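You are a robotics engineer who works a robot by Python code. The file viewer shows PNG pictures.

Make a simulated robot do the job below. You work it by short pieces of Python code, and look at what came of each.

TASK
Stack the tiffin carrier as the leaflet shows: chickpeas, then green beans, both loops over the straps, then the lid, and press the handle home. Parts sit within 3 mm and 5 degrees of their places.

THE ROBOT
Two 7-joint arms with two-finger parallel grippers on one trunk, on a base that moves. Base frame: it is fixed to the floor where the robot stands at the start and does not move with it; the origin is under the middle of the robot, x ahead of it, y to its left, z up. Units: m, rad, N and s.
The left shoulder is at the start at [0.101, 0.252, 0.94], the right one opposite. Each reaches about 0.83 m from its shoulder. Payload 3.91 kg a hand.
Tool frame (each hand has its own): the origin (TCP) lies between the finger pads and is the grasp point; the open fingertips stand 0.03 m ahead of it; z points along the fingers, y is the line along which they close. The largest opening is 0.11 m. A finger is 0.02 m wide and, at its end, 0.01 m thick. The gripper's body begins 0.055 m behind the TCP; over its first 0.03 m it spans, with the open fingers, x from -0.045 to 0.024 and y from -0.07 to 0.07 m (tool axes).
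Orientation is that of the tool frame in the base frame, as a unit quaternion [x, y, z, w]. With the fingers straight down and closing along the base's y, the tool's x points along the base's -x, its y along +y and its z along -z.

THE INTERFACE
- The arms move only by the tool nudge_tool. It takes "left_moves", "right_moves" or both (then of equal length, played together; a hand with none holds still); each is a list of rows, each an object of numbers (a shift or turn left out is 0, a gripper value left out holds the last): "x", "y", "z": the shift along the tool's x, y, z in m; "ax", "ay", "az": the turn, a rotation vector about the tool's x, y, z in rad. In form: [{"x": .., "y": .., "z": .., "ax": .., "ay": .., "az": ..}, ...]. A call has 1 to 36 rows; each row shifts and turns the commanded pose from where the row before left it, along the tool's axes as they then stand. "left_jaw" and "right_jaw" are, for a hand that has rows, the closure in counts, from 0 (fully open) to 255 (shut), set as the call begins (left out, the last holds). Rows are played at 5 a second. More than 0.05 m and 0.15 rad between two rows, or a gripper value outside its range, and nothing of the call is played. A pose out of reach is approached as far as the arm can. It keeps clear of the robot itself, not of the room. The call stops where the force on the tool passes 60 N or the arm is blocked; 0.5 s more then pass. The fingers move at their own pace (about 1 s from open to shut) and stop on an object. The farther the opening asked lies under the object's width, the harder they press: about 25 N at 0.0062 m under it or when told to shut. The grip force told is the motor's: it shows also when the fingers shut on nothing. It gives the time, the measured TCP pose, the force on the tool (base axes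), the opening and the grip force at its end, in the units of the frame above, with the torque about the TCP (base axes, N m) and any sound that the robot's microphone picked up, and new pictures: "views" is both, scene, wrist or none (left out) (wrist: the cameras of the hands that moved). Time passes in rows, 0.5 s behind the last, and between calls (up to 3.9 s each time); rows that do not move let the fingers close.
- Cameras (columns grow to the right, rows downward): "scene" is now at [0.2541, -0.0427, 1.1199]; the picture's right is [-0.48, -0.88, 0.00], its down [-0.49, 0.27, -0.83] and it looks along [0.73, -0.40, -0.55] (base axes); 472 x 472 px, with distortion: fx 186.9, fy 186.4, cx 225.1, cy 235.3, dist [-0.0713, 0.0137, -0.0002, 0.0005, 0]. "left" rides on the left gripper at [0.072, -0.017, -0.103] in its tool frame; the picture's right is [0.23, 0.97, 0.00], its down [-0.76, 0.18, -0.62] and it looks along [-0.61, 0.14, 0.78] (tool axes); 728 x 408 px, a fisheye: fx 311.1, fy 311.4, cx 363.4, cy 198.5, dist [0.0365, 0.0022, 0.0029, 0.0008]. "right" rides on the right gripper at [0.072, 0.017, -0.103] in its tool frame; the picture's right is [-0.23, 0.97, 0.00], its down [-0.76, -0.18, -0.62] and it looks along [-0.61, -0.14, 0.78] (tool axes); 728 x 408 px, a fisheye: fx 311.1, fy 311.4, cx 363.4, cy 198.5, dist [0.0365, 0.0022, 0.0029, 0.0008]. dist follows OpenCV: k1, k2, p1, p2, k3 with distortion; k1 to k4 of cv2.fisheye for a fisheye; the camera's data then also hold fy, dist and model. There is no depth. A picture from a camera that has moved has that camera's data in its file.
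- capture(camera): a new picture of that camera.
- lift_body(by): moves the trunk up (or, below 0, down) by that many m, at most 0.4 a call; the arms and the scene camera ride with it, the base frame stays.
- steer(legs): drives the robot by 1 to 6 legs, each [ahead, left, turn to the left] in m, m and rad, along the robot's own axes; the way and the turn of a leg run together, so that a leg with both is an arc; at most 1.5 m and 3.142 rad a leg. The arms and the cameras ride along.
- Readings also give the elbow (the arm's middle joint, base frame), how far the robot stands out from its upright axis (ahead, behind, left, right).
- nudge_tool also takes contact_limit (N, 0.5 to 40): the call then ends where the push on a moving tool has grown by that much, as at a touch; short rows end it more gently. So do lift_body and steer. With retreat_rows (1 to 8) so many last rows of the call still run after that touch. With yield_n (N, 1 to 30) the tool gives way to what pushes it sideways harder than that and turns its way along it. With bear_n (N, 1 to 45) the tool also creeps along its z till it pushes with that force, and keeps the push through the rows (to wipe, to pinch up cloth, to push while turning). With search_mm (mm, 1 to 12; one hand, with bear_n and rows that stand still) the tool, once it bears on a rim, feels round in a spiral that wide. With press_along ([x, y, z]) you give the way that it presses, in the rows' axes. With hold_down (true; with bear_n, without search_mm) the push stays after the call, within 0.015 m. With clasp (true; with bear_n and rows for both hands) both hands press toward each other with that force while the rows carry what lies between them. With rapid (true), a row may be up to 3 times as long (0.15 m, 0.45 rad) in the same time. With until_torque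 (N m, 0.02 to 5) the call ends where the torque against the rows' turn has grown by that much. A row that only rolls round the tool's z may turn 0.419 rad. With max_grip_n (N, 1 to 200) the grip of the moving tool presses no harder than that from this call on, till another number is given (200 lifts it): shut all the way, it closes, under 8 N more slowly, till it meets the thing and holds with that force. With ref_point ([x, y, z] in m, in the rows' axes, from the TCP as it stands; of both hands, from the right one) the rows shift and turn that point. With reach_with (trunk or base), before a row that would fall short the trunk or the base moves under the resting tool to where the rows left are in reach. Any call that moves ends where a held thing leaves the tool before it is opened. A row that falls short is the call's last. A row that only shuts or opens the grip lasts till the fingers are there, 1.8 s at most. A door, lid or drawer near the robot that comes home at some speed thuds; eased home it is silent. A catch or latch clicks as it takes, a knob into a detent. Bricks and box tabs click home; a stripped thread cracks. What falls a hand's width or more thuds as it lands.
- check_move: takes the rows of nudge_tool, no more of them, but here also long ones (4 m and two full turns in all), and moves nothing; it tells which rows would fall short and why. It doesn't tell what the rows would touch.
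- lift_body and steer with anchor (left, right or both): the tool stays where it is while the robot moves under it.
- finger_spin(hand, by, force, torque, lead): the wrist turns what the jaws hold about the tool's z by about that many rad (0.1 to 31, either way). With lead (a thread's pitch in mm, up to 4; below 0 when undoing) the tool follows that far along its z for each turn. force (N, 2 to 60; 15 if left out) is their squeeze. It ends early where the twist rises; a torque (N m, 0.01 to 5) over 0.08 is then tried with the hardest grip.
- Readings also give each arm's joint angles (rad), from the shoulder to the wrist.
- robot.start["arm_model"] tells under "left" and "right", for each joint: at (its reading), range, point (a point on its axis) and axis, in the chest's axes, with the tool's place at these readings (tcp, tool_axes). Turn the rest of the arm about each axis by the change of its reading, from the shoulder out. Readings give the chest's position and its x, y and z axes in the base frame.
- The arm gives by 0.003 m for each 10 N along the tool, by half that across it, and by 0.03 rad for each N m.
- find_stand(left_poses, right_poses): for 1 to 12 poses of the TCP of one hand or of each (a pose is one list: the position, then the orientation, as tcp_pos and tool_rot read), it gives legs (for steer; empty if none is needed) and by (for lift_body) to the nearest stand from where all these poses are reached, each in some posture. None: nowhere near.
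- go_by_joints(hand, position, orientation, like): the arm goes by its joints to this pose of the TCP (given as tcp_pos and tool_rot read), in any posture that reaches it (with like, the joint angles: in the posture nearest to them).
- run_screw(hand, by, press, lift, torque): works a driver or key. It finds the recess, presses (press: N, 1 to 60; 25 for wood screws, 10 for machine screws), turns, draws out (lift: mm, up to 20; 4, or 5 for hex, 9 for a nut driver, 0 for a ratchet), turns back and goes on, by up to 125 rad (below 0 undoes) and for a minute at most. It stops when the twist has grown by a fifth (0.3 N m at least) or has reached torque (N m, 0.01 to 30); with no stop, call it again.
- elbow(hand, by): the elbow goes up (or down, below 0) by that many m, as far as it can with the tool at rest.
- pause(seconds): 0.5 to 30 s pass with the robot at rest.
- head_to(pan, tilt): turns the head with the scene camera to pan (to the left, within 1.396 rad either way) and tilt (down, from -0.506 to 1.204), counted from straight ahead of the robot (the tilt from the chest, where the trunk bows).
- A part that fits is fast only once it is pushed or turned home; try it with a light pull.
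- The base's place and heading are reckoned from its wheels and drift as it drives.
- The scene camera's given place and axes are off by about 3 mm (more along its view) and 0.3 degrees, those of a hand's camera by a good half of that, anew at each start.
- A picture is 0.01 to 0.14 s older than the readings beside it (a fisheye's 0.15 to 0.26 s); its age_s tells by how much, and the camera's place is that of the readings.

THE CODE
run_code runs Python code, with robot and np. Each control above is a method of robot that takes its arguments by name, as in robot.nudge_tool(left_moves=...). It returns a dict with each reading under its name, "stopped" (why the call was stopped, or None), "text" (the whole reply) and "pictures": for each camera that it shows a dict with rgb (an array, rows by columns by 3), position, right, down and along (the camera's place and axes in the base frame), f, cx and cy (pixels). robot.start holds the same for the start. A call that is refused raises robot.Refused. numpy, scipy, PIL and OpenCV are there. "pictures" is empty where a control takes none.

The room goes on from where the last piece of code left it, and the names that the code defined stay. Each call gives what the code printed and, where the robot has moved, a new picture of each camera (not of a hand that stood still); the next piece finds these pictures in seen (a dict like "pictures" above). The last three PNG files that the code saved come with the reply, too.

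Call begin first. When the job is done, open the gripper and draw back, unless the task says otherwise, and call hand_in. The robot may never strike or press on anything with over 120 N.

Request:
begin()

```text
The code runs in /workdir/runs/start0.
time_s: 0.0
left_tcp_pos: [0.4701, -0.025, 1.0539]
left_tool_rot: [0.001, 1.0, 0.0, 0.0]
left_force: [-0.8, 0.0, -0.4]
left_moment: [0.0, 0.01, 0.01]
left_gripper_width: 0.11
left_gripper_force: 0.0
left_joint angles: [2.731, 0.038, -1.25, 1.257, 1.965, -2.011, 1.386]
left_elbow: [0.3927, 0.2396, 1.1037]
right_tcp_pos: [0.3245, -0.2857, 1.1326]
right_tool_rot: [0.0, 1.0, 0.0, 0.0]
right_force: [-0.6, -0.2, 0.0]
right_moment: [0.04, 0.0, 0.0]
right_gripper_width: 0.1103
right_gripper_force: 0.1
right_joint angles: [0.764, 2.4, 0.712, 1.812, 2.641, -1.892, 0.723]
right_elbow: [0.1029, -0.4638, 1.2028]
trunk travel left (down, up): [-0.2, 0.314]
robot x, y, heading: [0.0024, 0.0021, 0.0]
stands out: [0.516, 0.324, 0.316, 0.544]
chest position: [0.0861, 0.0, 0.9538]
chest axes: [[0.7774, 0.0, -0.629], [0.0, 1.0, 0.0], [0.629, 0.0, 0.7774]]
head pan, tilt: [-0.503, 0.588]
at 0 s; pictures: scene, right, left
```

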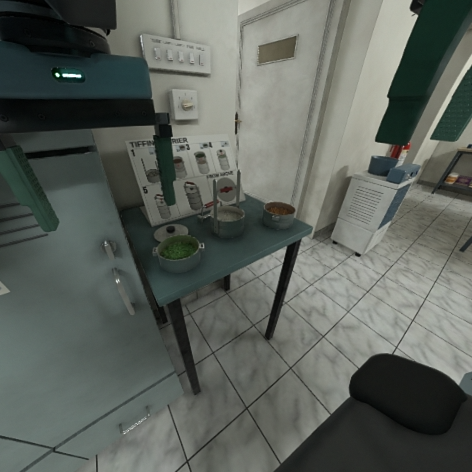

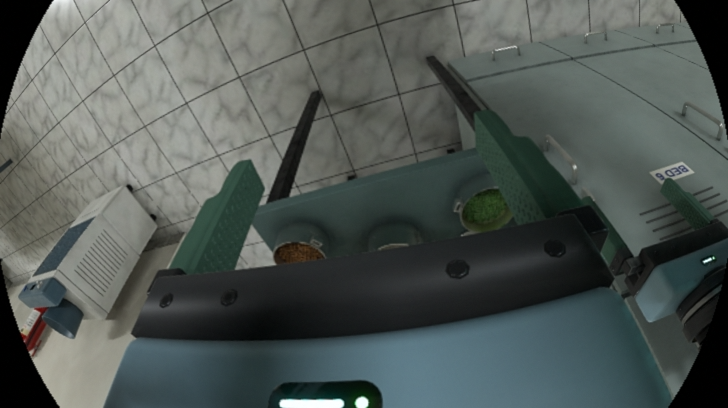

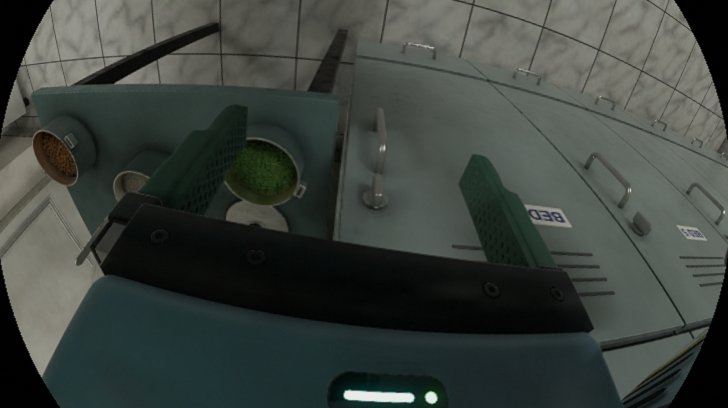

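```python
import numpy as np, cv2
from PIL import Image
s=robot.start
print(s.keys())
print({k:(v if k!='rgb' else v.shape) for k,v in s['pictures']['scene'].items()})
print({k:(v if k!='rgb' else v.shape) for k,v in s['pictures']['left'].items()})
print(s['arm_model'])
im=s['pictures']['scene']['rgb']
Image.fromarray(im[120:320,110:330]).resize((1100,1000),Image.LANCZOS).save('a.png')
```

```text
dict_keys(['stopped', 'text', 'time_s', 'left_tcp_pos', 'left_tool_rot', 'left_force', 'left_moment', 'left_gripper_width', 'left_gripper_force', 'left_joint angles', 'left_elbow', 'right_tcp_pos', 'right_tool_rot', 'right_force', 'right_moment', 'right_gripper_width', 'right_gripper_force', 'right_joint angles', 'right_elbow', 'trunk travel left (down, up)', 'robot x, y, heading', 'stands out', 'chest position', 'chest axes', 'head pan, tilt', 'pictures', 'arm_model'])
{'position': array([ 0.2541, -0.0427,  1.1199]), 'right': array([-0.4816, -0.8764,  0.    ]), 'down': array([-0.4861,  0.2671, -0.8321]), 'along': array([ 0.7292, -0.4007, -0.5547]), 'f': 186.9, 'cx': 225.1, 'cy': 235.3, 'fy': 186.4, 'dist': array([-0.0713,  0.0137, -0.0002,  0.0005,  0.    ]), 'model': 'radial', 'age_s': 0.04, 'rgb': (472, 472, 3)}
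{'position': array([ 0.3965, -0.0426,  1.1586]), 'right': array([-0.2266,  0.974 ,  0.0013]), 'down': array([0.7624, 0.1765, 0.6226]), 'along': array([ 0.6061,  0.1421, -0.7826]), 'f': 311.1, 'cx': 363.4, 'cy': 198.5, 'fy': 311.4, 'dist': array([0.0365, 0.0022, 0.0029, 0.0008]), 'model': 'fisheye', 'age_s': 0.242, 'rgb': (408, 728, 3)}
{'left': {'at': [2.73179, 0.0391, -1.25018, 1.25594, 1.96507, -2.0101, 1.38544], 'range': [[-1.15192, 2.96706], [-0.40143, 2.56563], [-2.56563, 2.56563], [0.03491, 2.51327], [-2.86234, 2.86234], [-2.00713, 2.00713], [-3.00197, 3.00197]], 'point': [[0.02, 0.182, 0.0], [0.02, 0.252, 0.0], [0.0598, 0.2559, 0.0915], [0.1443, 0.2366, 0.3098], [0.1447, 0.159, 0.3773], [0.116, -0.0268, 0.4682], [0.1505, -0.0268, 0.4255]], 'axis': [[0.0, -1.0, 0.0], [-0.9172, 0.0, 0.3985], [-0.3982, -0.0391, -0.9165], [0.8754, -0.3149, -0.3669], [0.1374, 0.8896, -0.4355], [-0.7642, -0.1845, -0.618], [-0.6288, -0.0002, 0.7776]], 'slides': [False, False, False, False, False, False, False], 'tcp': [0.2354, -0.0268, 0.3205], 'tool_axes': [[-0.7776, -0.0002, -0.6288], [-0.0003, 1.0, 0.0001], [0.6288, 0.0002, -0.7776]]}, 'right': {'at': [0.76498, 2.39896, 0.71175, 1.81095, 2.64138, -1.89124, 0.72309], 'range': [[-1.15192, 2.96706], [-0.40143, 2.56563], [-2.56563, 2.56563], [0.03491, 2.51327], [-2.86234, 2.86234], [-2.00713, 2.00713], [-3.00197, 3.00197]], 'point': [[0.02, -0.182, 0.0], [0.02, -0.252, 0.0], [-0.0309, -0.3195, 0.0531], [-0.1426, -0.4626, 0.2022], [-0.1208, -0.4171, 0.2917], [-0.0467, -0.2859, 0.4364], [-0.0121, -0.2859, 0.3936]], 'axis': [[0.0, -1.0, 0.0], [-0.7215, 0.0, -0.6925], [-0.5102, -0.6762, 0.5315], [-0.8258, 0.5578, -0.0829], [0.3549, 0.6282, 0.6924], [0.5144, -0.7496, 0.4165], [0.6292, -0.0001, -0.7773]], 'slides': [False, False, False, False,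 False, False, False], 'tcp': [0.0728, -0.2859, 0.2887], 'tool_axes': [[-0.7773, -0.0002, -0.6292], [-0.0001, 1.0, -0.0002], [0.6292, -0.0001, -0.7773]]}}
at 0 s; pictures: a.png
```

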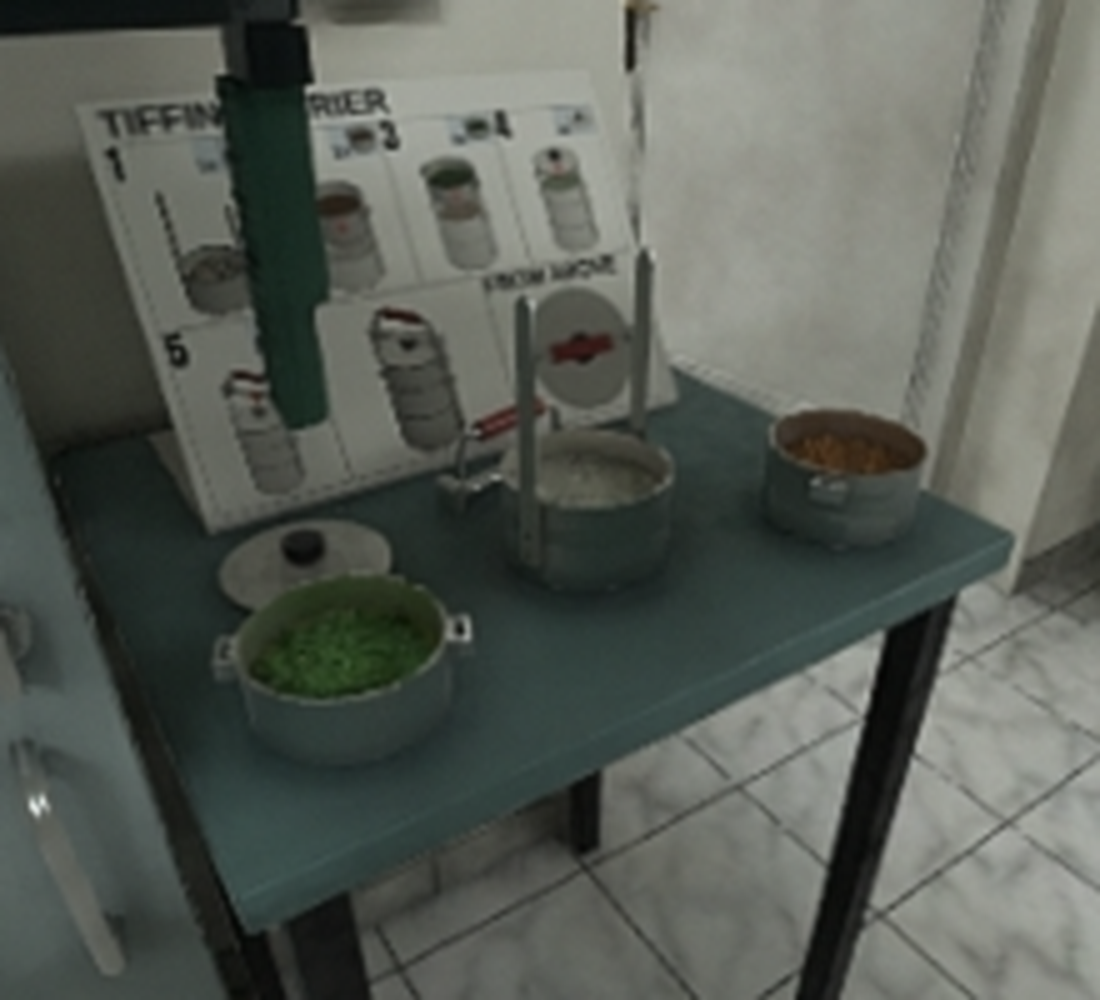

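```python
from scipy.spatial.transform import Rotation as Rot
from scipy.optimize import least_squares
def camR(p): return np.array([p['right'],p['down'],p['along']]).T
def Kmat(p): return np.array([[p['f'],0,p['cx']],[0,p.get('fy',p['f']),p['cy']],[0,0,1.]])
def ray(p,uv):
    uv=np.array(uv,float).reshape(-1,1,2)
    if p['model']=='fisheye':
        d=np.array(p['dist'],float)
        x=(uv[:,0,0]-p['cx'])/p['f']; y=(uv[:,0,1]-p['cy'])/p['fy']
        td=np.hypot(x,y); t=td.copy()
        for _ in range(20):
            t=td/(1+d[0]*t**2+d[1]*t**4+d[2]*t**6+d[3]*t**8)
        s_=np.sin(t)/np.maximum(td,1e-9)
        v=np.stack([x*s_,y*s_,np.cos(t)],1)
    else:
        n=cv2.undistortPointsIter(uv,Kmat(p),np.array(p['dist'],float),None,None,(3,100,1e-9)).reshape(-1,2)
        v=np.c_[n,np.ones(len(n))]; v/=np.linalg.norm(v,axis=1)[:,None]
    w=v@camR(p).T
    return w/np.linalg.norm(w,axis=1)[:,None]
def proj(p,P):
    P=np.array(P,float).reshape(-1,3)
    c=(P-p['position'])@np.linalg.inv(camR(p)).T
    d=np.array(p['dist'],float)
    if p['model']=='fisheye':
        r=np.hypot(c[:,0],c[:,1]); t=np.arctan2(r,c[:,2])
        td=t*(1+d[0]*t**2+d[1]*t**4+d[2]*t**6+d[3]*t**8)
        k=td/np.maximum(r,1e-12)
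        return np.c_[p['cx']+p['f']*c[:,0]*k,p['cy']+p['fy']*c[:,1]*k]
    uv,_=cv2.projectPoints(c,np.zeros(3),np.zeros(3),Kmat(p),d)
    return uv.reshape(-1,2)
def onz(p,uv,z):
    r=ray(p,uv); t=(z-p['position'][2])/r[:,2]
    return p['position']+r*t[:,None]
def tri(*obs):
    A=np.zeros((3,3));b=np.zeros(3)
    for p,uv in obs:
        r=ray(p,uv)[0]; M=np.eye(3)-np.outer(r,r); A+=M; b+=M@p['position']
    X=np.linalg.solve(A,b)
    return X,[np.round(proj(p,X)[0]-np.array(uv),1) for p,uv in obs]
def crop(p,box,sc,name,grid=0,gain=1.0):
    x0,y0,x1,y1=box
    im=p['rgb'] if isinstance(p,dict) else p
    im=np.clip(im[y0:y1,x0:x1].astype(float)*gain,0,255).astype(np.uint8)
    im=cv2.resize(im,None,fx=sc,fy=sc,interpolation=cv2.INTER_CUBIC)
    if grid:
        for x in range((x0//grid+1)*grid,x1,grid):
            X=int((x-x0+.5)*sc); cv2.line(im,(X,0),(X,8),(255,255,0),1); cv2.putText(im,str(x),(X-12,20),0,0.4,(255,255,0),1)
        for y in range((y0//grid+1)*grid,y1,grid):
            Y=int((y-y0+.5)*sc); cv2.line(im,(0,Y),(8,Y),(255,255,0),1); cv2.putText(im,str(y),(10,Y+4),0,0.4,(255,255,0),1)
    Image.fromarray(im).save(name)
np.set_printoptions(precision=4,suppress=True)
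S=s['pictures']['scene'];L=s['pictures']['left'];R=s['pictures']['right']
print('beans',tri((S,(179,248)),(L,(262,167)),(R,(488,208))))
print('chick',tri((S,(279,209)),(L,(55,156)),(R,(299,254))))
print('rice',tri((S,(229,214)),(L,(130,187))))
print('corner near L',tri((S,(160,302)),(L,(337,101))))
print('corner near R',tri((S,(312,228)),(L,(33,95)),(R,(256,212))))
print('lid knob',tri((S,(170.5,229)),(L,(255,226))))
```

```text
beans (array([ 0.6388, -0.124 ,  0.8269]), [array([1.5, 1. ]), array([-1.,  4.]), array([ 1.6, -1.3])])
chick (array([ 0.6738, -0.4939,  0.837 ]), [array([1.8, 0.7]), array([1.3, 0.6]), array([1.5, 1.9])])
rice (array([ 0.6483, -0.2779,  0.891 ]), [array([ 2.1, -2.1]), array([ 6. , -1.3])])
corner near L (array([ 0.5441, -0.0412,  0.7757]), [array([ 0.7, -0.3]), array([1.2, 0.2])])
corner near R (array([ 0.5835, -0.5632,  0.793 ]), [array([ 0. , -0.6]), array([ 1.9, -2.3]), array([-0.4,  1.4])])
lid knob (array([ 0.7324, -0.1268,  0.8366]), [array([ 0.7, -0.3]), array([1.4, 0.1])])
at 0 s; pictures: none, as the robot has not moved
```

```python
for n,uv in dict(lbl=(152,226),lbr=(246,200),tbl=(120,211),tbr=(245,192),fl=(160,302),fr=(312,227),rice=(229,232),beans=(179,266),chick=(279,224),lid=(171,234),hl=(201,219),hr=(221,210)).items():
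    print(n,onz(S,uv,0.78))
st={'last':s}
def upd(r):
    st['last']=r; return r
def pose(h):
    r=st['last']; return np.array(r[h+'_tcp_pos']),Rot.from_quat(r[h+'_tool_rot'])
def rows_to(p0,R0,p1,R1,step=0.03,astep=0.1,nmin=1):
    p1=np.array(p1,float)
    rv=(R0.inv()*R1).as_rotvec()
    n=max(nmin,int(np.ceil(np.linalg.norm(p1-p0)/step)),int(np.ceil(np.linalg.norm(rv)/astep)))
    rows=[];Rc=R0
    for i in range(n):
        d=Rc.inv().apply((p1-p0)/n); a=rv/n
        rows.append(dict(x=float(d[0]),y=float(d[1]),z=float(d[2]),ax=float(a[0]),ay=float(a[1]),az=float(a[2])))
        Rc=Rc*Rot.from_rotvec(a)
    return rows
def show(r,h):
    p,Rr=np.array(r[h+'_tcp_pos']),Rot.from_quat(r[h+'_tool_rot'])
    print('t',r['time_s'],'stop',r['stopped'],h,p,'z',Rr.as_matrix()[:,2].round(3),'y',Rr.as_matrix()[:,1].round(3),'F',r[h+'_force'],'M',r[h+'_moment'],'w',r[h+'_gripper_width'],r[h+'_gripper_force'],'J',r[h+'_joint angles'])
    extra=[k for k in r if k not in s]
    for k in extra: print('   ',k,r[k])
def go(h,p1,R1=None,step=0.03,astep=0.1,nmin=1,quiet=False,tail=0,**kw):
    p0,R0=pose(h)
    if R1 is None: R1=R0
    rows=rows_to(p0,R0,p1,R1,step,astep,nmin)+[{} if False else dict(x=0.0)]*tail
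    while rows:
        r=upd(robot.nudge_tool(**{h+'_moves':rows[:36]},**kw)); rows=rows[36:]
        if r['stopped']: break
    if not quiet: show(r,h)
    return r
def chk(h,p1,R1=None):
    p0,R0=pose(h)
    if R1 is None: R1=R0
    r=robot.check_move(**{h+'_moves':rows_to(p0,R0,p1,R1,0.05,0.15)[:36]})
    print(r['text']); return r
DOWN=Rot.from_quat([0,1,0,0])
def ori(yaw=0,tilt=0,roll=0):
    # yaw about base z (deg); tilt: fingers lean ahead (deg)
    return Rot.from_euler('z',yaw,degrees=True)*Rot.from_euler('y',-tilt,degrees=True)*DOWN*Rot.from_euler('z',roll,degrees=True)
print(ori(0,30).as_matrix())
chk('right',[0.55,-0.30,1.10],ori(0,25))
```

```text
lbl [[ 0.8801 -0.0874  0.78  ]]
lbr [[ 0.9119 -0.5138  0.78  ]]
tbl [[1.0751 0.0099 0.78  ]]
tbr [[ 0.9999 -0.5675  0.78  ]]
fl [[ 0.5405 -0.0397  0.78  ]]
fr [[ 0.5985 -0.5858  0.78  ]]
rice [[ 0.7122 -0.3094  0.78  ]]
beans [[ 0.6311 -0.1108  0.78  ]]
chick [[ 0.6717 -0.4954  0.78  ]]
lid [[ 0.7947 -0.1339  0.78  ]]
hl [[ 0.8425 -0.262   0.78  ]]
hr [[ 0.8743 -0.3642  0.78  ]]
[[-0.866  0.     0.5  ]
 [ 0.     1.     0.   ]
 [-0.5    0.    -0.866]]
every row is in reach
at 0 s; pictures: scene
```

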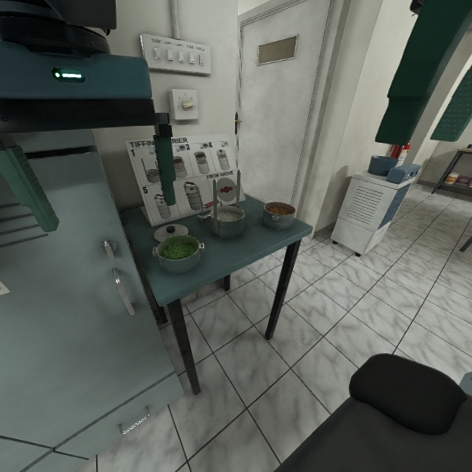

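```python
chk('right',[0.66,-0.30,1.10],ori(0,35))
r=go('right',[0.66,-0.30,1.10],ori(0,35),tail=2,views='wrist')
P=r['pictures']['right']
Image.fromarray(P['rgb'][::-1,::-1]).resize((1456,816),Image.LANCZOS).save('a.png')
```

```text
every row is in reach
t 3.1 stop None right [ 0.6622 -0.299   1.0962] z [ 0.574  0.001 -0.819] y [-0.002  1.    -0.001] F [-0.2, -0.6, 0.3] M [0.01, -0.01, -0.04] w 0.1103 0.0 J [0.023, 2.517, 1.018, 1.274, 1.925, -1.299, 0.531]
    left_mean force [-0.39, 0.37, -0.04]
    right_mean force [0.57, 0.01, 0.21]
    right joints allow a turn about the tool's z of [2.443, -3.491]
at 3 s; pictures: scene, right, a.png
```

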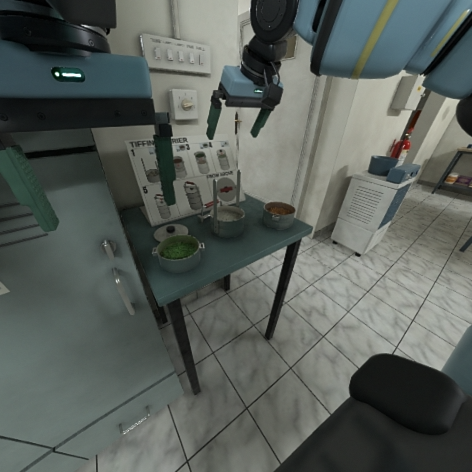

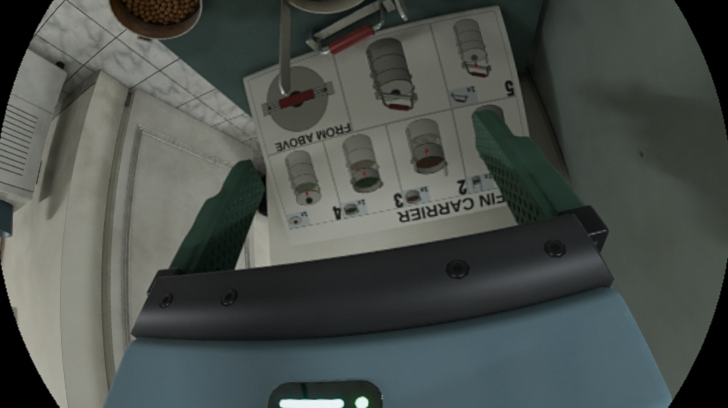

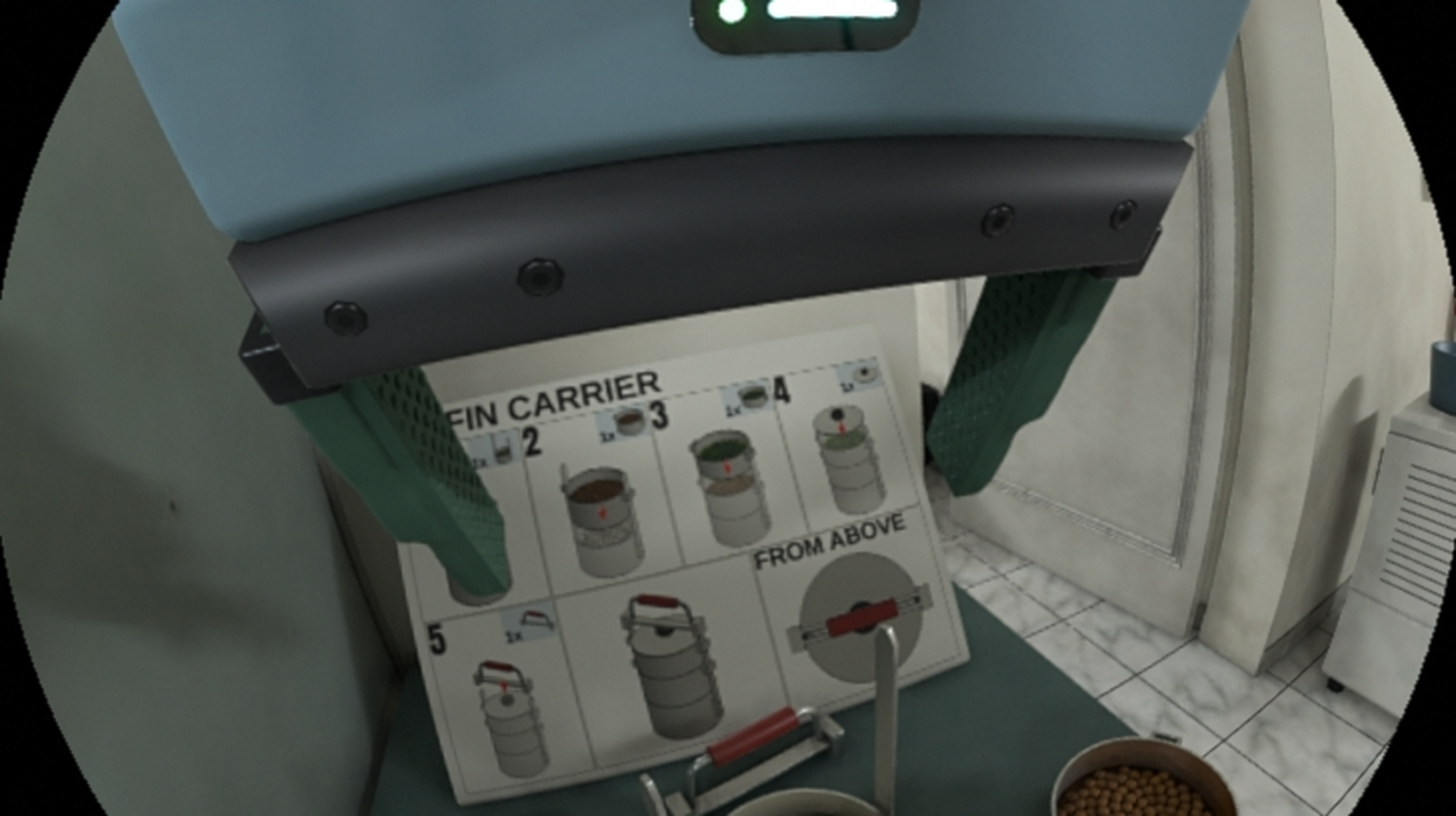

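```python
pics={}
pics['leaf']=P
im=P['rgb'][0:250,230:540][::-1,::-1]
Image.fromarray(np.clip(im*1.5,0,255).astype(np.uint8)).resize((1240,1000),Image.LANCZOS).save('a.png')
r=go('right',[0.70,-0.30,1.08],ori(0,5),tail=3,views='wrist')
pics['t1']=P=r['pictures']['right']
def up(P,name,sc=2,gain=1.4):
    Image.fromarray(np.clip(P['rgb'][::-1,::-1]*gain,0,255).astype(np.uint8)).resize((int(728*sc),int(408*sc)),Image.LANCZOS).save(name)
up(P,'b.png')
```

```text
t 4.3 stop None right [ 0.6695 -0.3003  1.0934] z [ 0.444  0.005 -0.896] y [-0.005  1.     0.003] F [-0.1, 0.3, 0.3] M [0.0, 0.0, -0.03] w 0.1103 0.1 J [-0.284, 2.559, 1.539, 1.04, 1.653, -1.67, 0.457]
    right hand out of reach, approached as far as the arm can row 3 (row 3: joint 2 at its end (1 is at the shoulder); short by 0.007 m and 0.087 rad)
    right joints allow a turn about the tool's z of [2.443, -3.316]
at 4 s; pictures: scene, right, a.png, b.png
```

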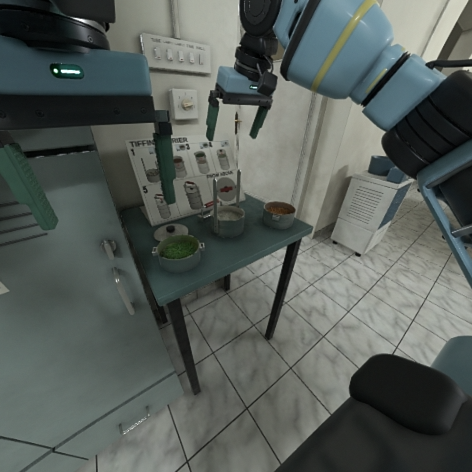

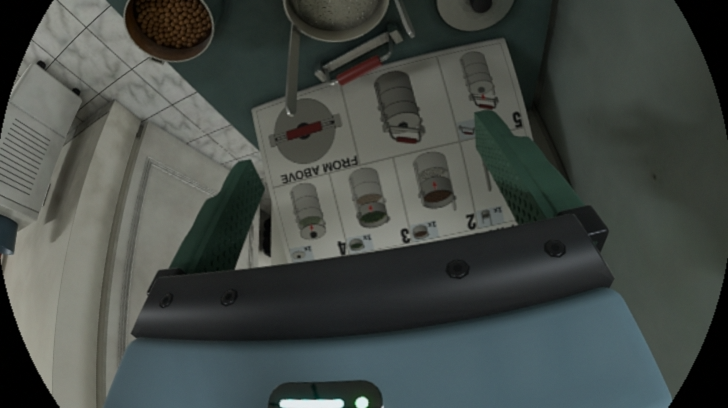

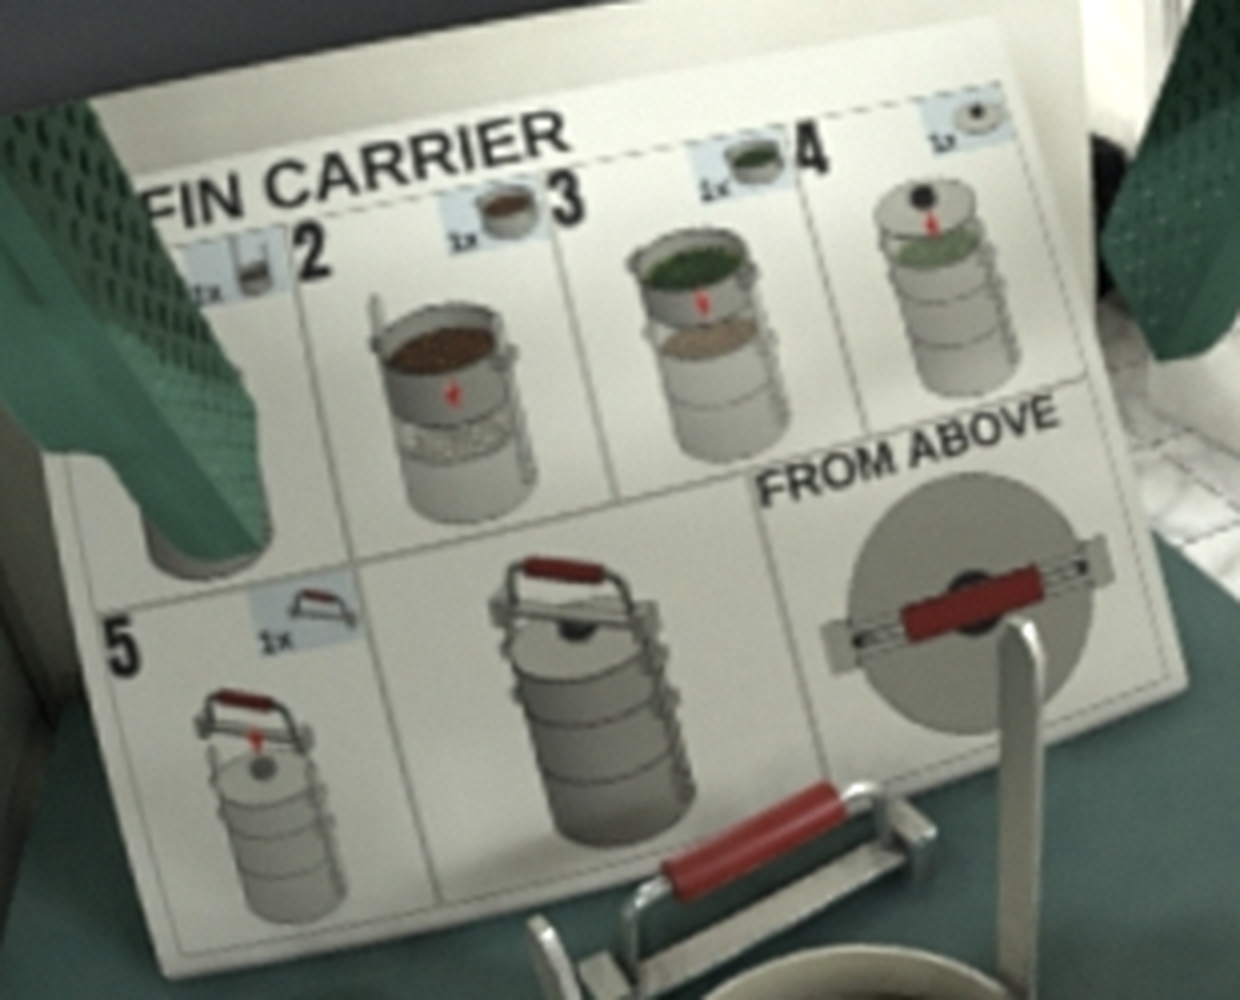

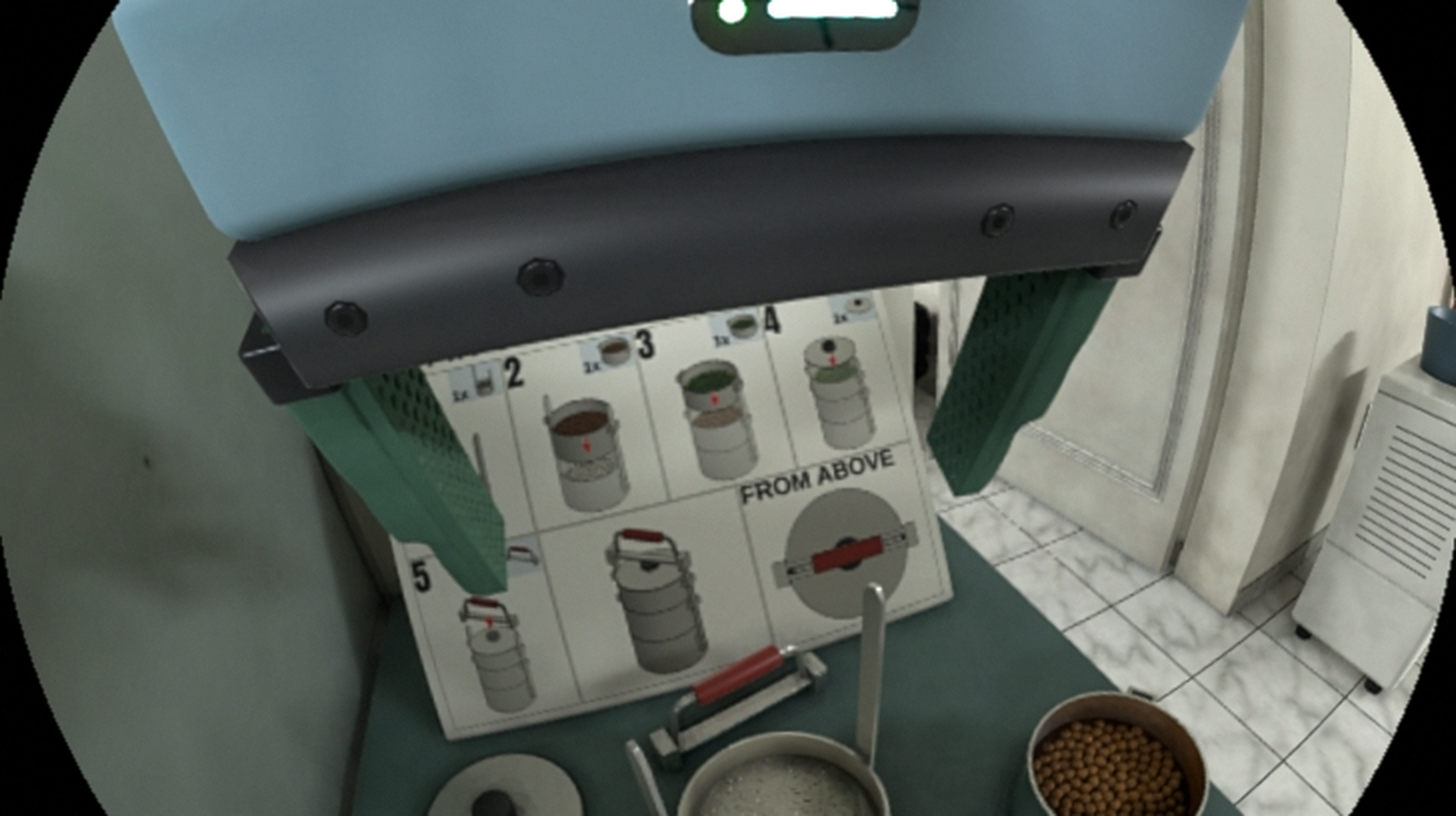

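```python
print('lock knob',tri((S,(110,245)),(L,(377,192))))
print('handle',tri((S,(131,311)),(L,(380,112)),(R,(549,139))))
print('locker floor corner',onz(S,(185,396),0.0), onz(L,(357,40),0.0))
print('leg',onz(S,(197,393),0),onz(S,(268,339),0))
r=upd(robot.lift_body(by=0.2)); print(r['text'])
r=upd(robot.head_to(pan=-1.2,tilt=0.9)); Image.fromarray(r['pictures']['scene']['rgb']).resize((944,944)).save('a.png')
r=upd(robot.head_to(pan=0.0,tilt=1.1)); Image.fromarray(r['pictures']['scene']['rgb']).resize((944,944)).save('b.png')
r=upd(robot.head_to(pan=-0.45,tilt=0.8))
```

```text
lock knob (array([0.5555, 0.0073, 0.9407]), [array([ 0.2, -0. ]), array([0.4, 0.1])])
handle (array([0.5531, 0.0178, 0.7686]), [array([2.1, 0.2]), array([0.4, 2.5]), array([ 1.3, -0.9])])
locker floor corner [[ 0.5921 -0.0074  0.    ]] [[ 0.5924 -0.019   0.    ]]
leg [[ 0.5763 -0.0633  0.    ]] [[ 0.6222 -0.537   0.    ]]
time_s: 7.3
left_tcp_pos: [0.4706, -0.0262, 1.2537]
left_tool_rot: [0.0, 1.0, 0.0, -0.001]
left_force: [0.1, -0.2, 0.8]
left_moment: [0.0, 0.0, 0.0]
left_gripper_width: 0.11
left_gripper_force: 0.0
left_joint angles: [2.531, -0.003, -1.309, 1.079, 1.925, -2.011, 1.232]
left_elbow: [0.3509, 0.2213, 1.3027]
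right_tcp_pos: [0.592, -0.3019, 1.4024]
right_tool_rot: [0.003, 0.946, 0.0, 0.325]
right_force: [-0.2, -0.3, -0.6]
right_moment: [0.01, -0.01, 0.01]
right_gripper_width: 0.1103
right_gripper_force: 0.0
right_joint angles: [-0.311, 2.559, 1.559, 1.044, 1.635, -1.681, 0.468]
right_elbow: [0.2709, -0.4113, 1.3476]
trunk travel left (down, up): [-0.4, 0.114]
robot x, y, heading: [0.0025, 0.0021, 0.0]
stands out: [0.618, 0.29, 0.312, 0.475]
chest position: [0.0466, -0.0001, 1.1479]
chest axes: [[0.8938, 0.0001, -0.4485], [0.0, 1.0, 0.0001], [0.4485, -0.0001, 0.8938]]
head pan, tilt: [-0.503, 0.588]
the right hand was carried 0.079 m aside
at 12 s; pictures: scene, right, left, a.png, b.png
```

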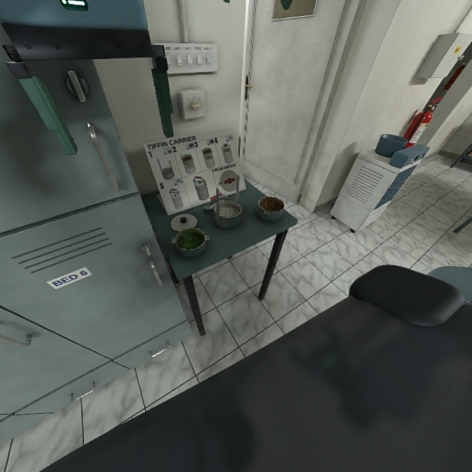

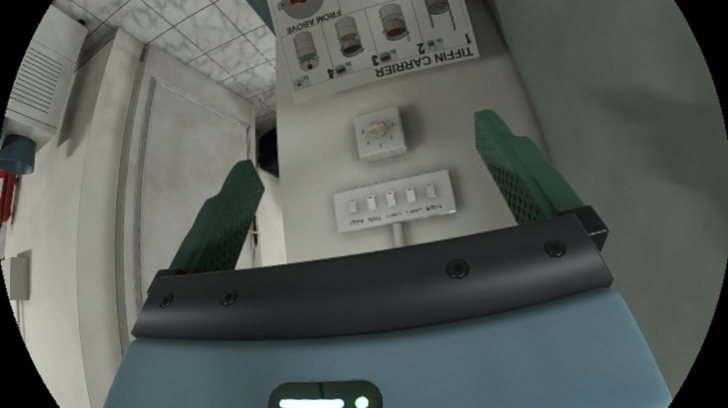

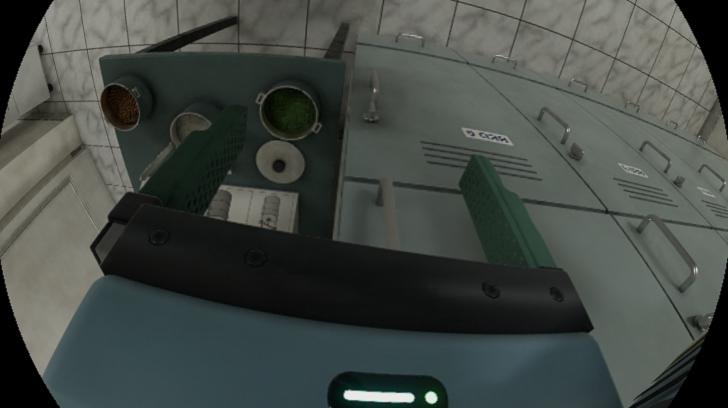

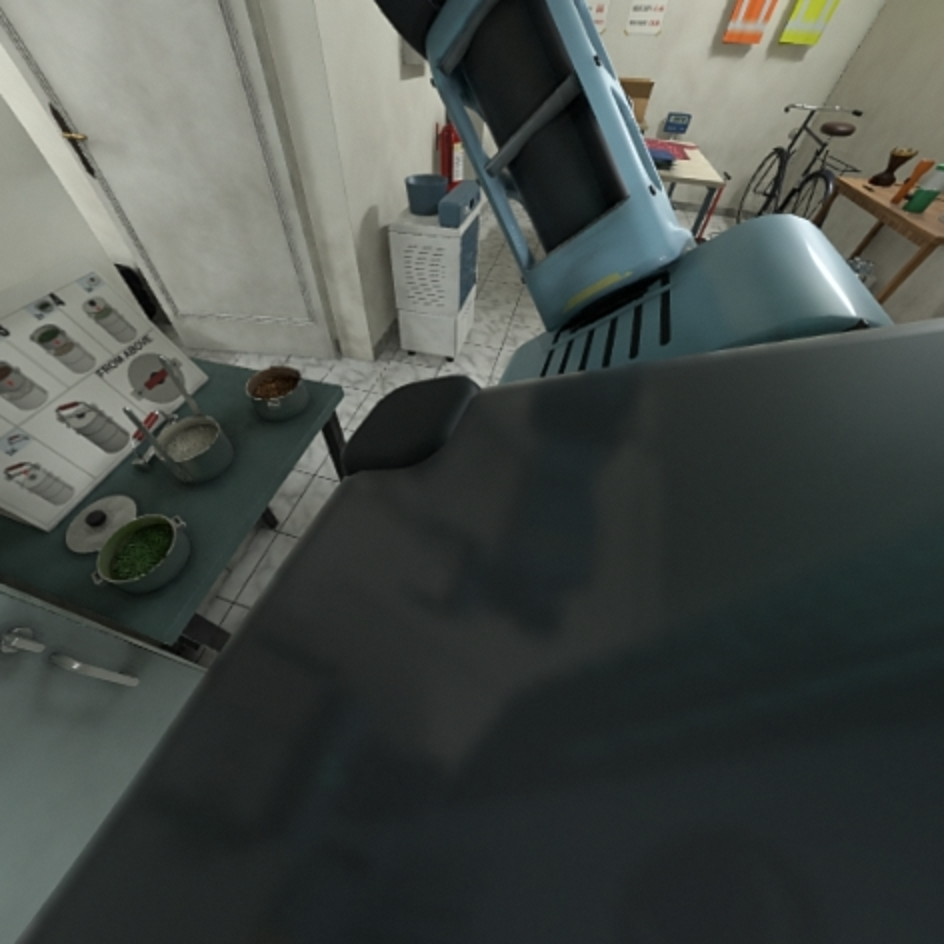

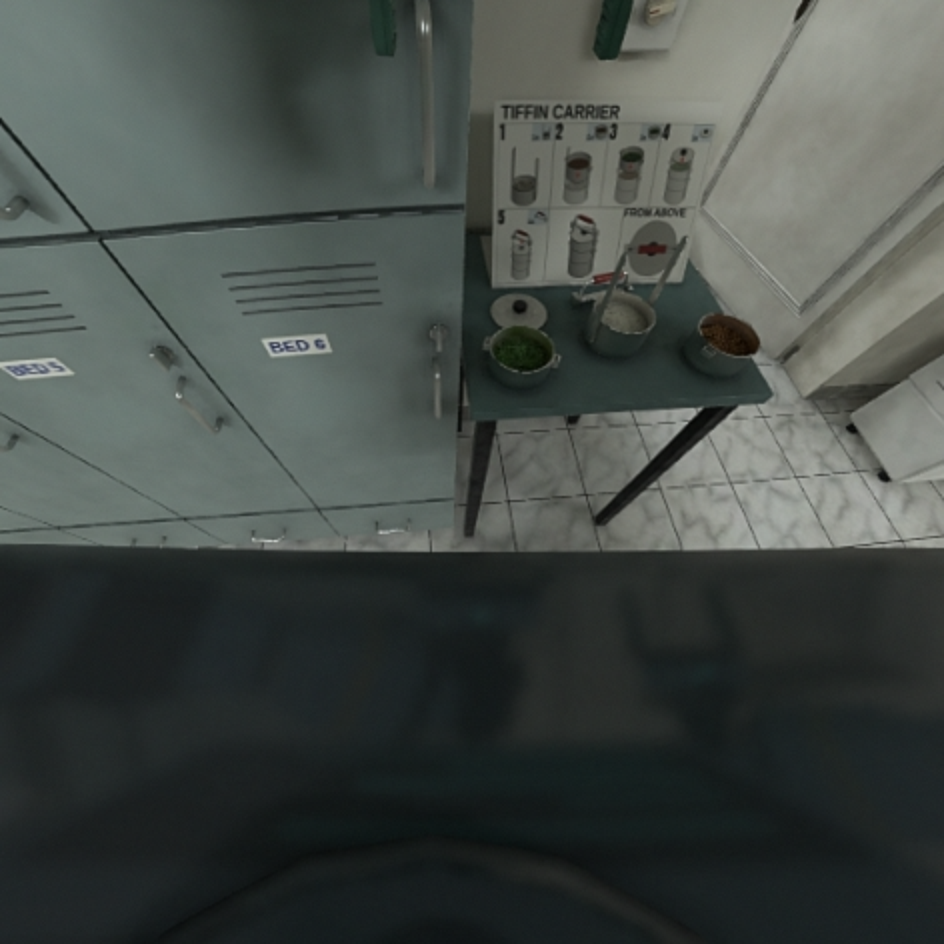

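```python
AM=s['arm_model']
def chest(r=None):
    r=r or st['last']
    return np.array(r['chest position']),np.array(r['chest axes']).T
def fk(h,q,ch=None):
    m=AM[h]; cp,cR=ch or chest()
    Rr=np.eye(3);t=np.zeros(3);pts=[]
    for i in range(7):
        a=np.array(m['axis'][i]);a/=np.linalg.norm(a);p=np.array(m['point'][i])
        pts.append(cp+cR@(Rr@p+t))
        Ri=Rot.from_rotvec(a*(q[i]-m['at'][i])).as_matrix()
        t=t+Rr@(p-Ri@p); Rr=Rr@Ri
    return cp+cR@(Rr@np.array(m['tcp'])+t), cR@Rr@np.array(m['tool_axes']).T, np.array(pts)
r=st['last']
for h in ['left','right']:
    p,Rr,pts=fk(h,r[h+'_joint angles']); print(p,r[h+'_tcp_pos'],Rot.from_matrix(Rr).as_quat(),r[h+'_tool_rot']); print(pts)
def ik(h,p,Rt,q0,ch=None,w=0.003):
    lo,hi=np.array(AM[h]['range']).T; q0=np.clip(q0,lo+.011,hi-.011)
    def f(q):
        a,b,_=fk(h,q,ch)
        return np.r_[a-p,0.3*(Rot.from_matrix(b).inv()*Rt).as_rotvec(),w*(q-q0)]
    so=least_squares(f,q0,bounds=(lo+.01,hi-.01))
    return so.x,np.linalg.norm(so.fun[:6])
def P7(p,Rr): return [float(v) for v in list(p)+list(Rr.as_quat())]
poses=[P7([0.64,-0.12,0.83],ori(0)),P7([0.78,-0.13,0.80],ori(0)),P7([0.85,-0.31,0.83],ori(-70)),P7([0.67,-0.49,0.83],ori(0)),P7([0.72,-0.31,1.1],ori(-70)),P7([0.72,-0.31,1.1],ori(20))]
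print(robot.find_stand(right_poses=poses))
```

```text
[ 0.4708 -0.0268  1.2547] [0.4708, -0.0266, 1.2541] [-0.0007  1.      0.0008 -0.0001] [0.0, 1.0, 0.0, 0.0]
[[ 0.0641  0.182   1.1389]
 [ 0.0641  0.252   1.1389]
 [ 0.1518  0.2515  1.1866]
 [ 0.3526  0.2214  1.3048]
 [ 0.4075  0.1511  1.356 ]
 [ 0.4708 -0.0271  1.4447]
 [ 0.4708 -0.027   1.3898]]
[ 0.5908 -0.3008  1.4043] [0.5893, -0.3002, 1.4039] [0.0023 0.9455 0.0004 0.3255] [0.001, 0.946, 0.001, 0.325]
[[ 0.0641 -0.182   1.1389]
 [ 0.0641 -0.252   1.1389]
 [ 0.1224 -0.3068  1.1986]
 [ 0.2702 -0.4098  1.3494]
 [ 0.3416 -0.3931  1.4214]
 [ 0.4738 -0.3007  1.5541]
 [ 0.5077 -0.3007  1.5107]]
{'stopped': None, 'text': 'legs: [[0.225, -0.075, 0.0], [0.0, 0.0, 0.262]]\nby: 0.0', 'legs': [[0.225, -0.075, 0.0], [0.0, 0.0, 0.262]], 'by': 0.0, 'pictures': {}}
at 12 s; pictures: scene
```

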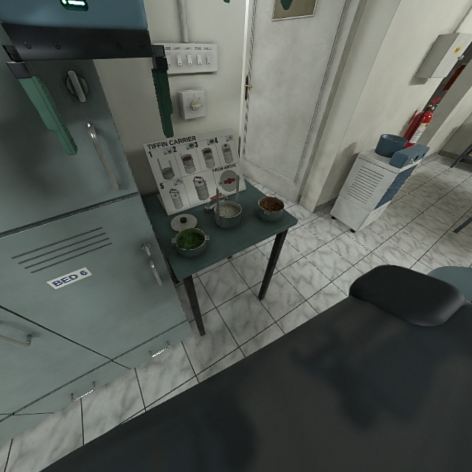

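```python
cp,cR=chest()
ch2=(cp+[0.2,-0.12,0],cR)
tg=[([0.64,-0.12,0.83],0),([0.78,-0.13,0.80],0),([0.85,-0.31,0.83],-70),([0.67,-0.49,0.83],0),([0.72,-0.31,1.1],-70),([0.72,-0.31,1.1],20),([0.72,-0.31,0.9],20)]
for q0 in ([1.6,0.6,-0.9,1.2,1.2,-1.3,0.5],[-0.3,2.3,1.5,1.0,1.6,-1.6,0.5],[1.6,0.6,0.9,1.2,-1.2,-1.3,0.5],[1.6,0.6,-0.9,1.2,-1.2,1.3,0.5]):
    print(q0)
    for p,y in tg:
        q,e=ik('right',np.array(p),ori(y),q0,ch2); print('  ',p,y,q.round(2),round(e,4),fk('right',q,ch2)[2][3].round(2))
chk('left',[0.25,0.25,1.0],ori(0))
chk('left',[0.25,0.15,1.0],ori(-60,20))
chk('right',[0.40,-0.33,1.2],ori(0))
```

```text
[1.6, 0.6, -0.9, 1.2, 1.2, -1.3, 0.5]
   [0.64, -0.12, 0.83] 0 [ 1.46  0.2  -1.26  1.7   1.02 -1.8   1.35] 0.0001 [ 0.55 -0.41  0.97]
   [0.78, -0.13, 0.8] 0 [ 1.58  0.03 -1.22  1.01  1.01 -1.59  0.89] 0.0 [ 0.57 -0.35  1.  ]
   [0.85, -0.31, 0.83] -70 [ 1.6   0.27 -1.    0.91  0.97 -1.64  1.72] 0.0001 [ 0.57 -0.44  1.02]
   [0.67, -0.49, 0.83] 0 [ 1.35  1.09 -1.05  1.83  1.25 -1.54  0.66] 0.0 [ 0.41 -0.66  1.04]
   [0.72, -0.31, 1.1] -70 [ 2.07  0.6  -1.16  1.62  1.63 -2.    2.27] 0.0001 [ 0.55 -0.54  1.16]
   [0.72, -0.31, 1.1] 20 [ 2.07  0.6  -1.16  1.62  1.63 -2.    0.7 ] 0.0 [ 0.55 -0.54  1.16]
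   [0.72, -0.31, 0.9] 20 [ 1.61  0.63 -1.14  1.72  1.25 -1.79  0.64] 0.0 [ 0.53 -0.55  1.03]
[-0.3, 2.3, 1.5, 1.0, 1.6, -1.6, 0.5]
   [0.64, -0.12, 0.83] 0 [-1.14  2.56  1.3   2.03  1.39 -1.15  1.48] 0.106 [ 0.56 -0.53  1.12]
   [0.78, -0.13, 0.8] 0 [-1.14  2.56  1.27  1.73  1.46 -1.03  1.18] 0.1465 [ 0.56 -0.53  1.12]
   [0.85, -0.31, 0.83] -70 [-1.14  2.56  1.3   1.34  1.6  -1.18  1.97] 0.0622 [ 0.56 -0.53  1.12]
   [0.67, -0.49, 0.83] 0 [-1.01  2.04  1.08  1.83  1.51 -1.17  0.73] 0.0001 [ 0.44 -0.66  1.14]
   [0.72, -0.31, 1.1] -70 [-0.53  2.53  1.21  1.62  2.03 -1.54  2.14] 0.0001 [ 0.51 -0.54  1.29]
   [0.72, -0.31, 1.1] 20 [-0.66  2.51  1.39  1.62  1.93 -1.64  0.62] 0.0 [ 0.52 -0.55  1.26]
   [0.72, -0.31, 0.9] 20 [-0.98  2.49  1.25  1.72  1.64 -1.31  0.69] 0.0 [ 0.54 -0.55  1.17]
[1.6, 0.6, 0.9, 1.2, -1.2, -1.3, 0.5]
   [0.64, -0.12, 0.83] 0 [ 1.24  0.09 -0.99  1.7   0.76 -2.    1.17] 0.0002 [ 0.51 -0.38  0.91]
   [0.78, -0.13, 0.8] 0 [ 1.23 -0.39 -0.17  1.01 -0.16 -1.84  0.36] 0.0001 [ 0.5  -0.24  0.94]
   [0.85, -0.31, 0.83] -70 [ 1.49 -0.39  0.67  0.91 -0.77 -1.72  1.  ] 0.0001 [ 0.55 -0.26  1.  ]
   [0.67, -0.49, 0.83] 0 [ 1.17 -0.38  0.81  1.83 -0.82 -2.   -0.95] 0.0001 [ 0.49 -0.27  0.91]
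   [0.72, -0.31, 1.1] -70 [ 2.87 -0.39  2.56  1.36 -2.41 -1.43  0.77] 0.0728 [ 0.49 -0.26  1.35]
   [0.72, -0.31, 1.1] 20 [ 2.37 -0.1  -2.56  0.13  2.62 -2.   -0.18] 0.1372 [ 0.58 -0.32  1.22]
   [0.72, -0.31, 0.9] 20 [ 1.4   0.51 -0.82  1.72  1.04 -2.    0.53] 0.0002 [ 0.52 -0.51  0.98]
[1.6, 0.6, -0.9, 1.2, -1.2, 1.3, 0.5]
   [0.64, -0.12, 0.83] 0 [ 1.44  0.19 -1.23  1.7   1.   -1.82  1.33] 0.0001 [ 0.54 -0.41  0.96]
   [0.78, -0.13, 0.8] 0 [ 1.23 -0.39 -0.17  1.01 -0.16 -1.83  0.36] 0.0001 [ 0.5  -0.24  0.94]
   [0.85, -0.31, 0.83] -70 [ 1.8   0.33 -1.49  0.91 -1.75  1.44 -1.34] 0.0001 [ 0.58 -0.45  1.07]
   [0.67, -0.49, 0.83] 0 [ 2.31  0.88 -2.56  1.36 -0.82  0.93  2.99] 0.12 [ 0.49 -0.62  1.18]
   [0.72, -0.31, 1.1] -70 [ 2.07  0.6  -1.16  1.62 -1.51  2.   -0.87] 0.0001 [ 0.55 -0.54  1.16]
   [0.72, -0.31, 1.1] 20 [ 2.86  0.33 -2.56  1.33 -0.51  1.36  2.99] 0.0928 [ 0.5  -0.46  1.36]
   [0.72, -0.31, 0.9] 20 [ 2.46  0.39 -2.56  1.37 -0.62  0.99  2.99] 0.105 [ 0.56 -0.48  1.25]
left hand would fall short: row 8, 9 (row 8: joint 4 at its end (1 is at the shoulder); short by 0.035 m and 0.0 rad; the last pose is in reach with the trunk moved by -0.15 m; with reach_with the robot looks for a place from which the rows are in reach)
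left hand would fall short: row 7, 8 (row 7: joint 4 at its end (1 is at the shoulder); short by 0.045 m and 0.122 rad; the last pose is in reach with the trunk moved by -0.3 m; with reach_with the robot looks for a place from which the rows are in reach)
every row is in reach
at 12 s; pictures: scene
```

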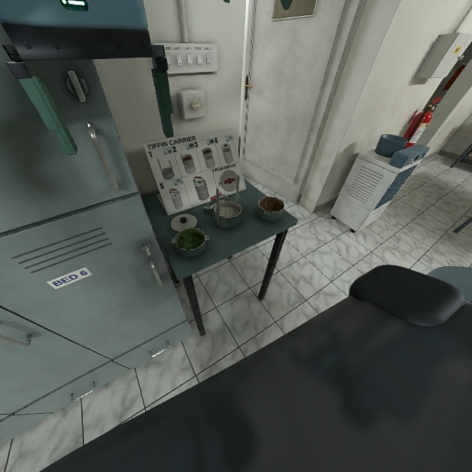

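```python
r=go('left',[0.40,0.22,1.05],ori(0),step=0.04)
chk('left',[0.22,0.34,0.72],ori(0))
r=go('left',[0.22,0.34,0.72],ori(0),step=0.04,tail=2)
print(r['left_elbow'],r['stands out'])
r=go('right',[0.36,-0.42,1.15],ori(0),step=0.04,tail=2)
q,e=ik('right',np.array([0.38,-0.42,1.02]),ori(0),[1.6,0.6,-0.9,1.2,1.2,-1.3,0.5]);print(q,e)
```

```text
t 14.2 stop None left [0.3978 0.2224 1.0503] z [ 0.  0. -1.] y [0.002 1.    0.   ] F [0.6, 0.1, -0.7] M [-0.02, -0.02, -0.01] w 0.11 0.0 J [2.33, 0.935, -1.539, 2.171, 1.859, -1.688, 1.257]
    left joints allow a turn about the tool's z of [4.189, -1.745]
left hand would fall short: row 5, 6 (row 5: joint 4 at its end (1 is at the shoulder); short by 0.051 m and 0.0 rad; another posture of the arm reaches the last pose; with reach_with the robot looks for a place from which the rows are in reach)
t 15.8 stop None left [0.3087 0.282  0.876 ] z [ 0.  0. -1.] y [0. 1. 0.] F [-0.1, -0.3, -0.5] M [0.01, 0.02, 0.02] w 0.11 0.2 J [1.986, 1.269, -1.81, 2.515, 1.325, -1.417, 1.269]
    left hand out of reach, approached as far as the arm can row 6 (row 6: joint 4 at its end (1 is at the shoulder); short by 0.031 m and 0.0 rad)
    left joints allow a turn about the tool's z of [4.189, -1.745]
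[0.1905, 0.5592, 1.1218] [0.617, 0.291, 0.625, 0.472]
t 18.4 stop None right [ 0.36   -0.4213  1.1484] z [ 0.006 -0.002 -1.   ] y [-0.004  1.    -0.002] F [-0.3, -0.5, 0.2] M [-0.01, 0.05, 0.0] w 0.1103 0.0 J [-0.155, 1.766, 1.182, 2.004, 1.967, -1.979, 0.674]
    left_mean force [-0.39, 0.08, -0.12]
    right_mean force [-0.15, -0.16, -0.85]
    right joints allow a turn about the tool's z of [2.269, -3.665]
[ 1.6072  1.4479 -0.8652  2.1182  1.673  -1.8336  0.6654] 5.588487727353062e-05
at 18 s; pictures: scene, right, left
```

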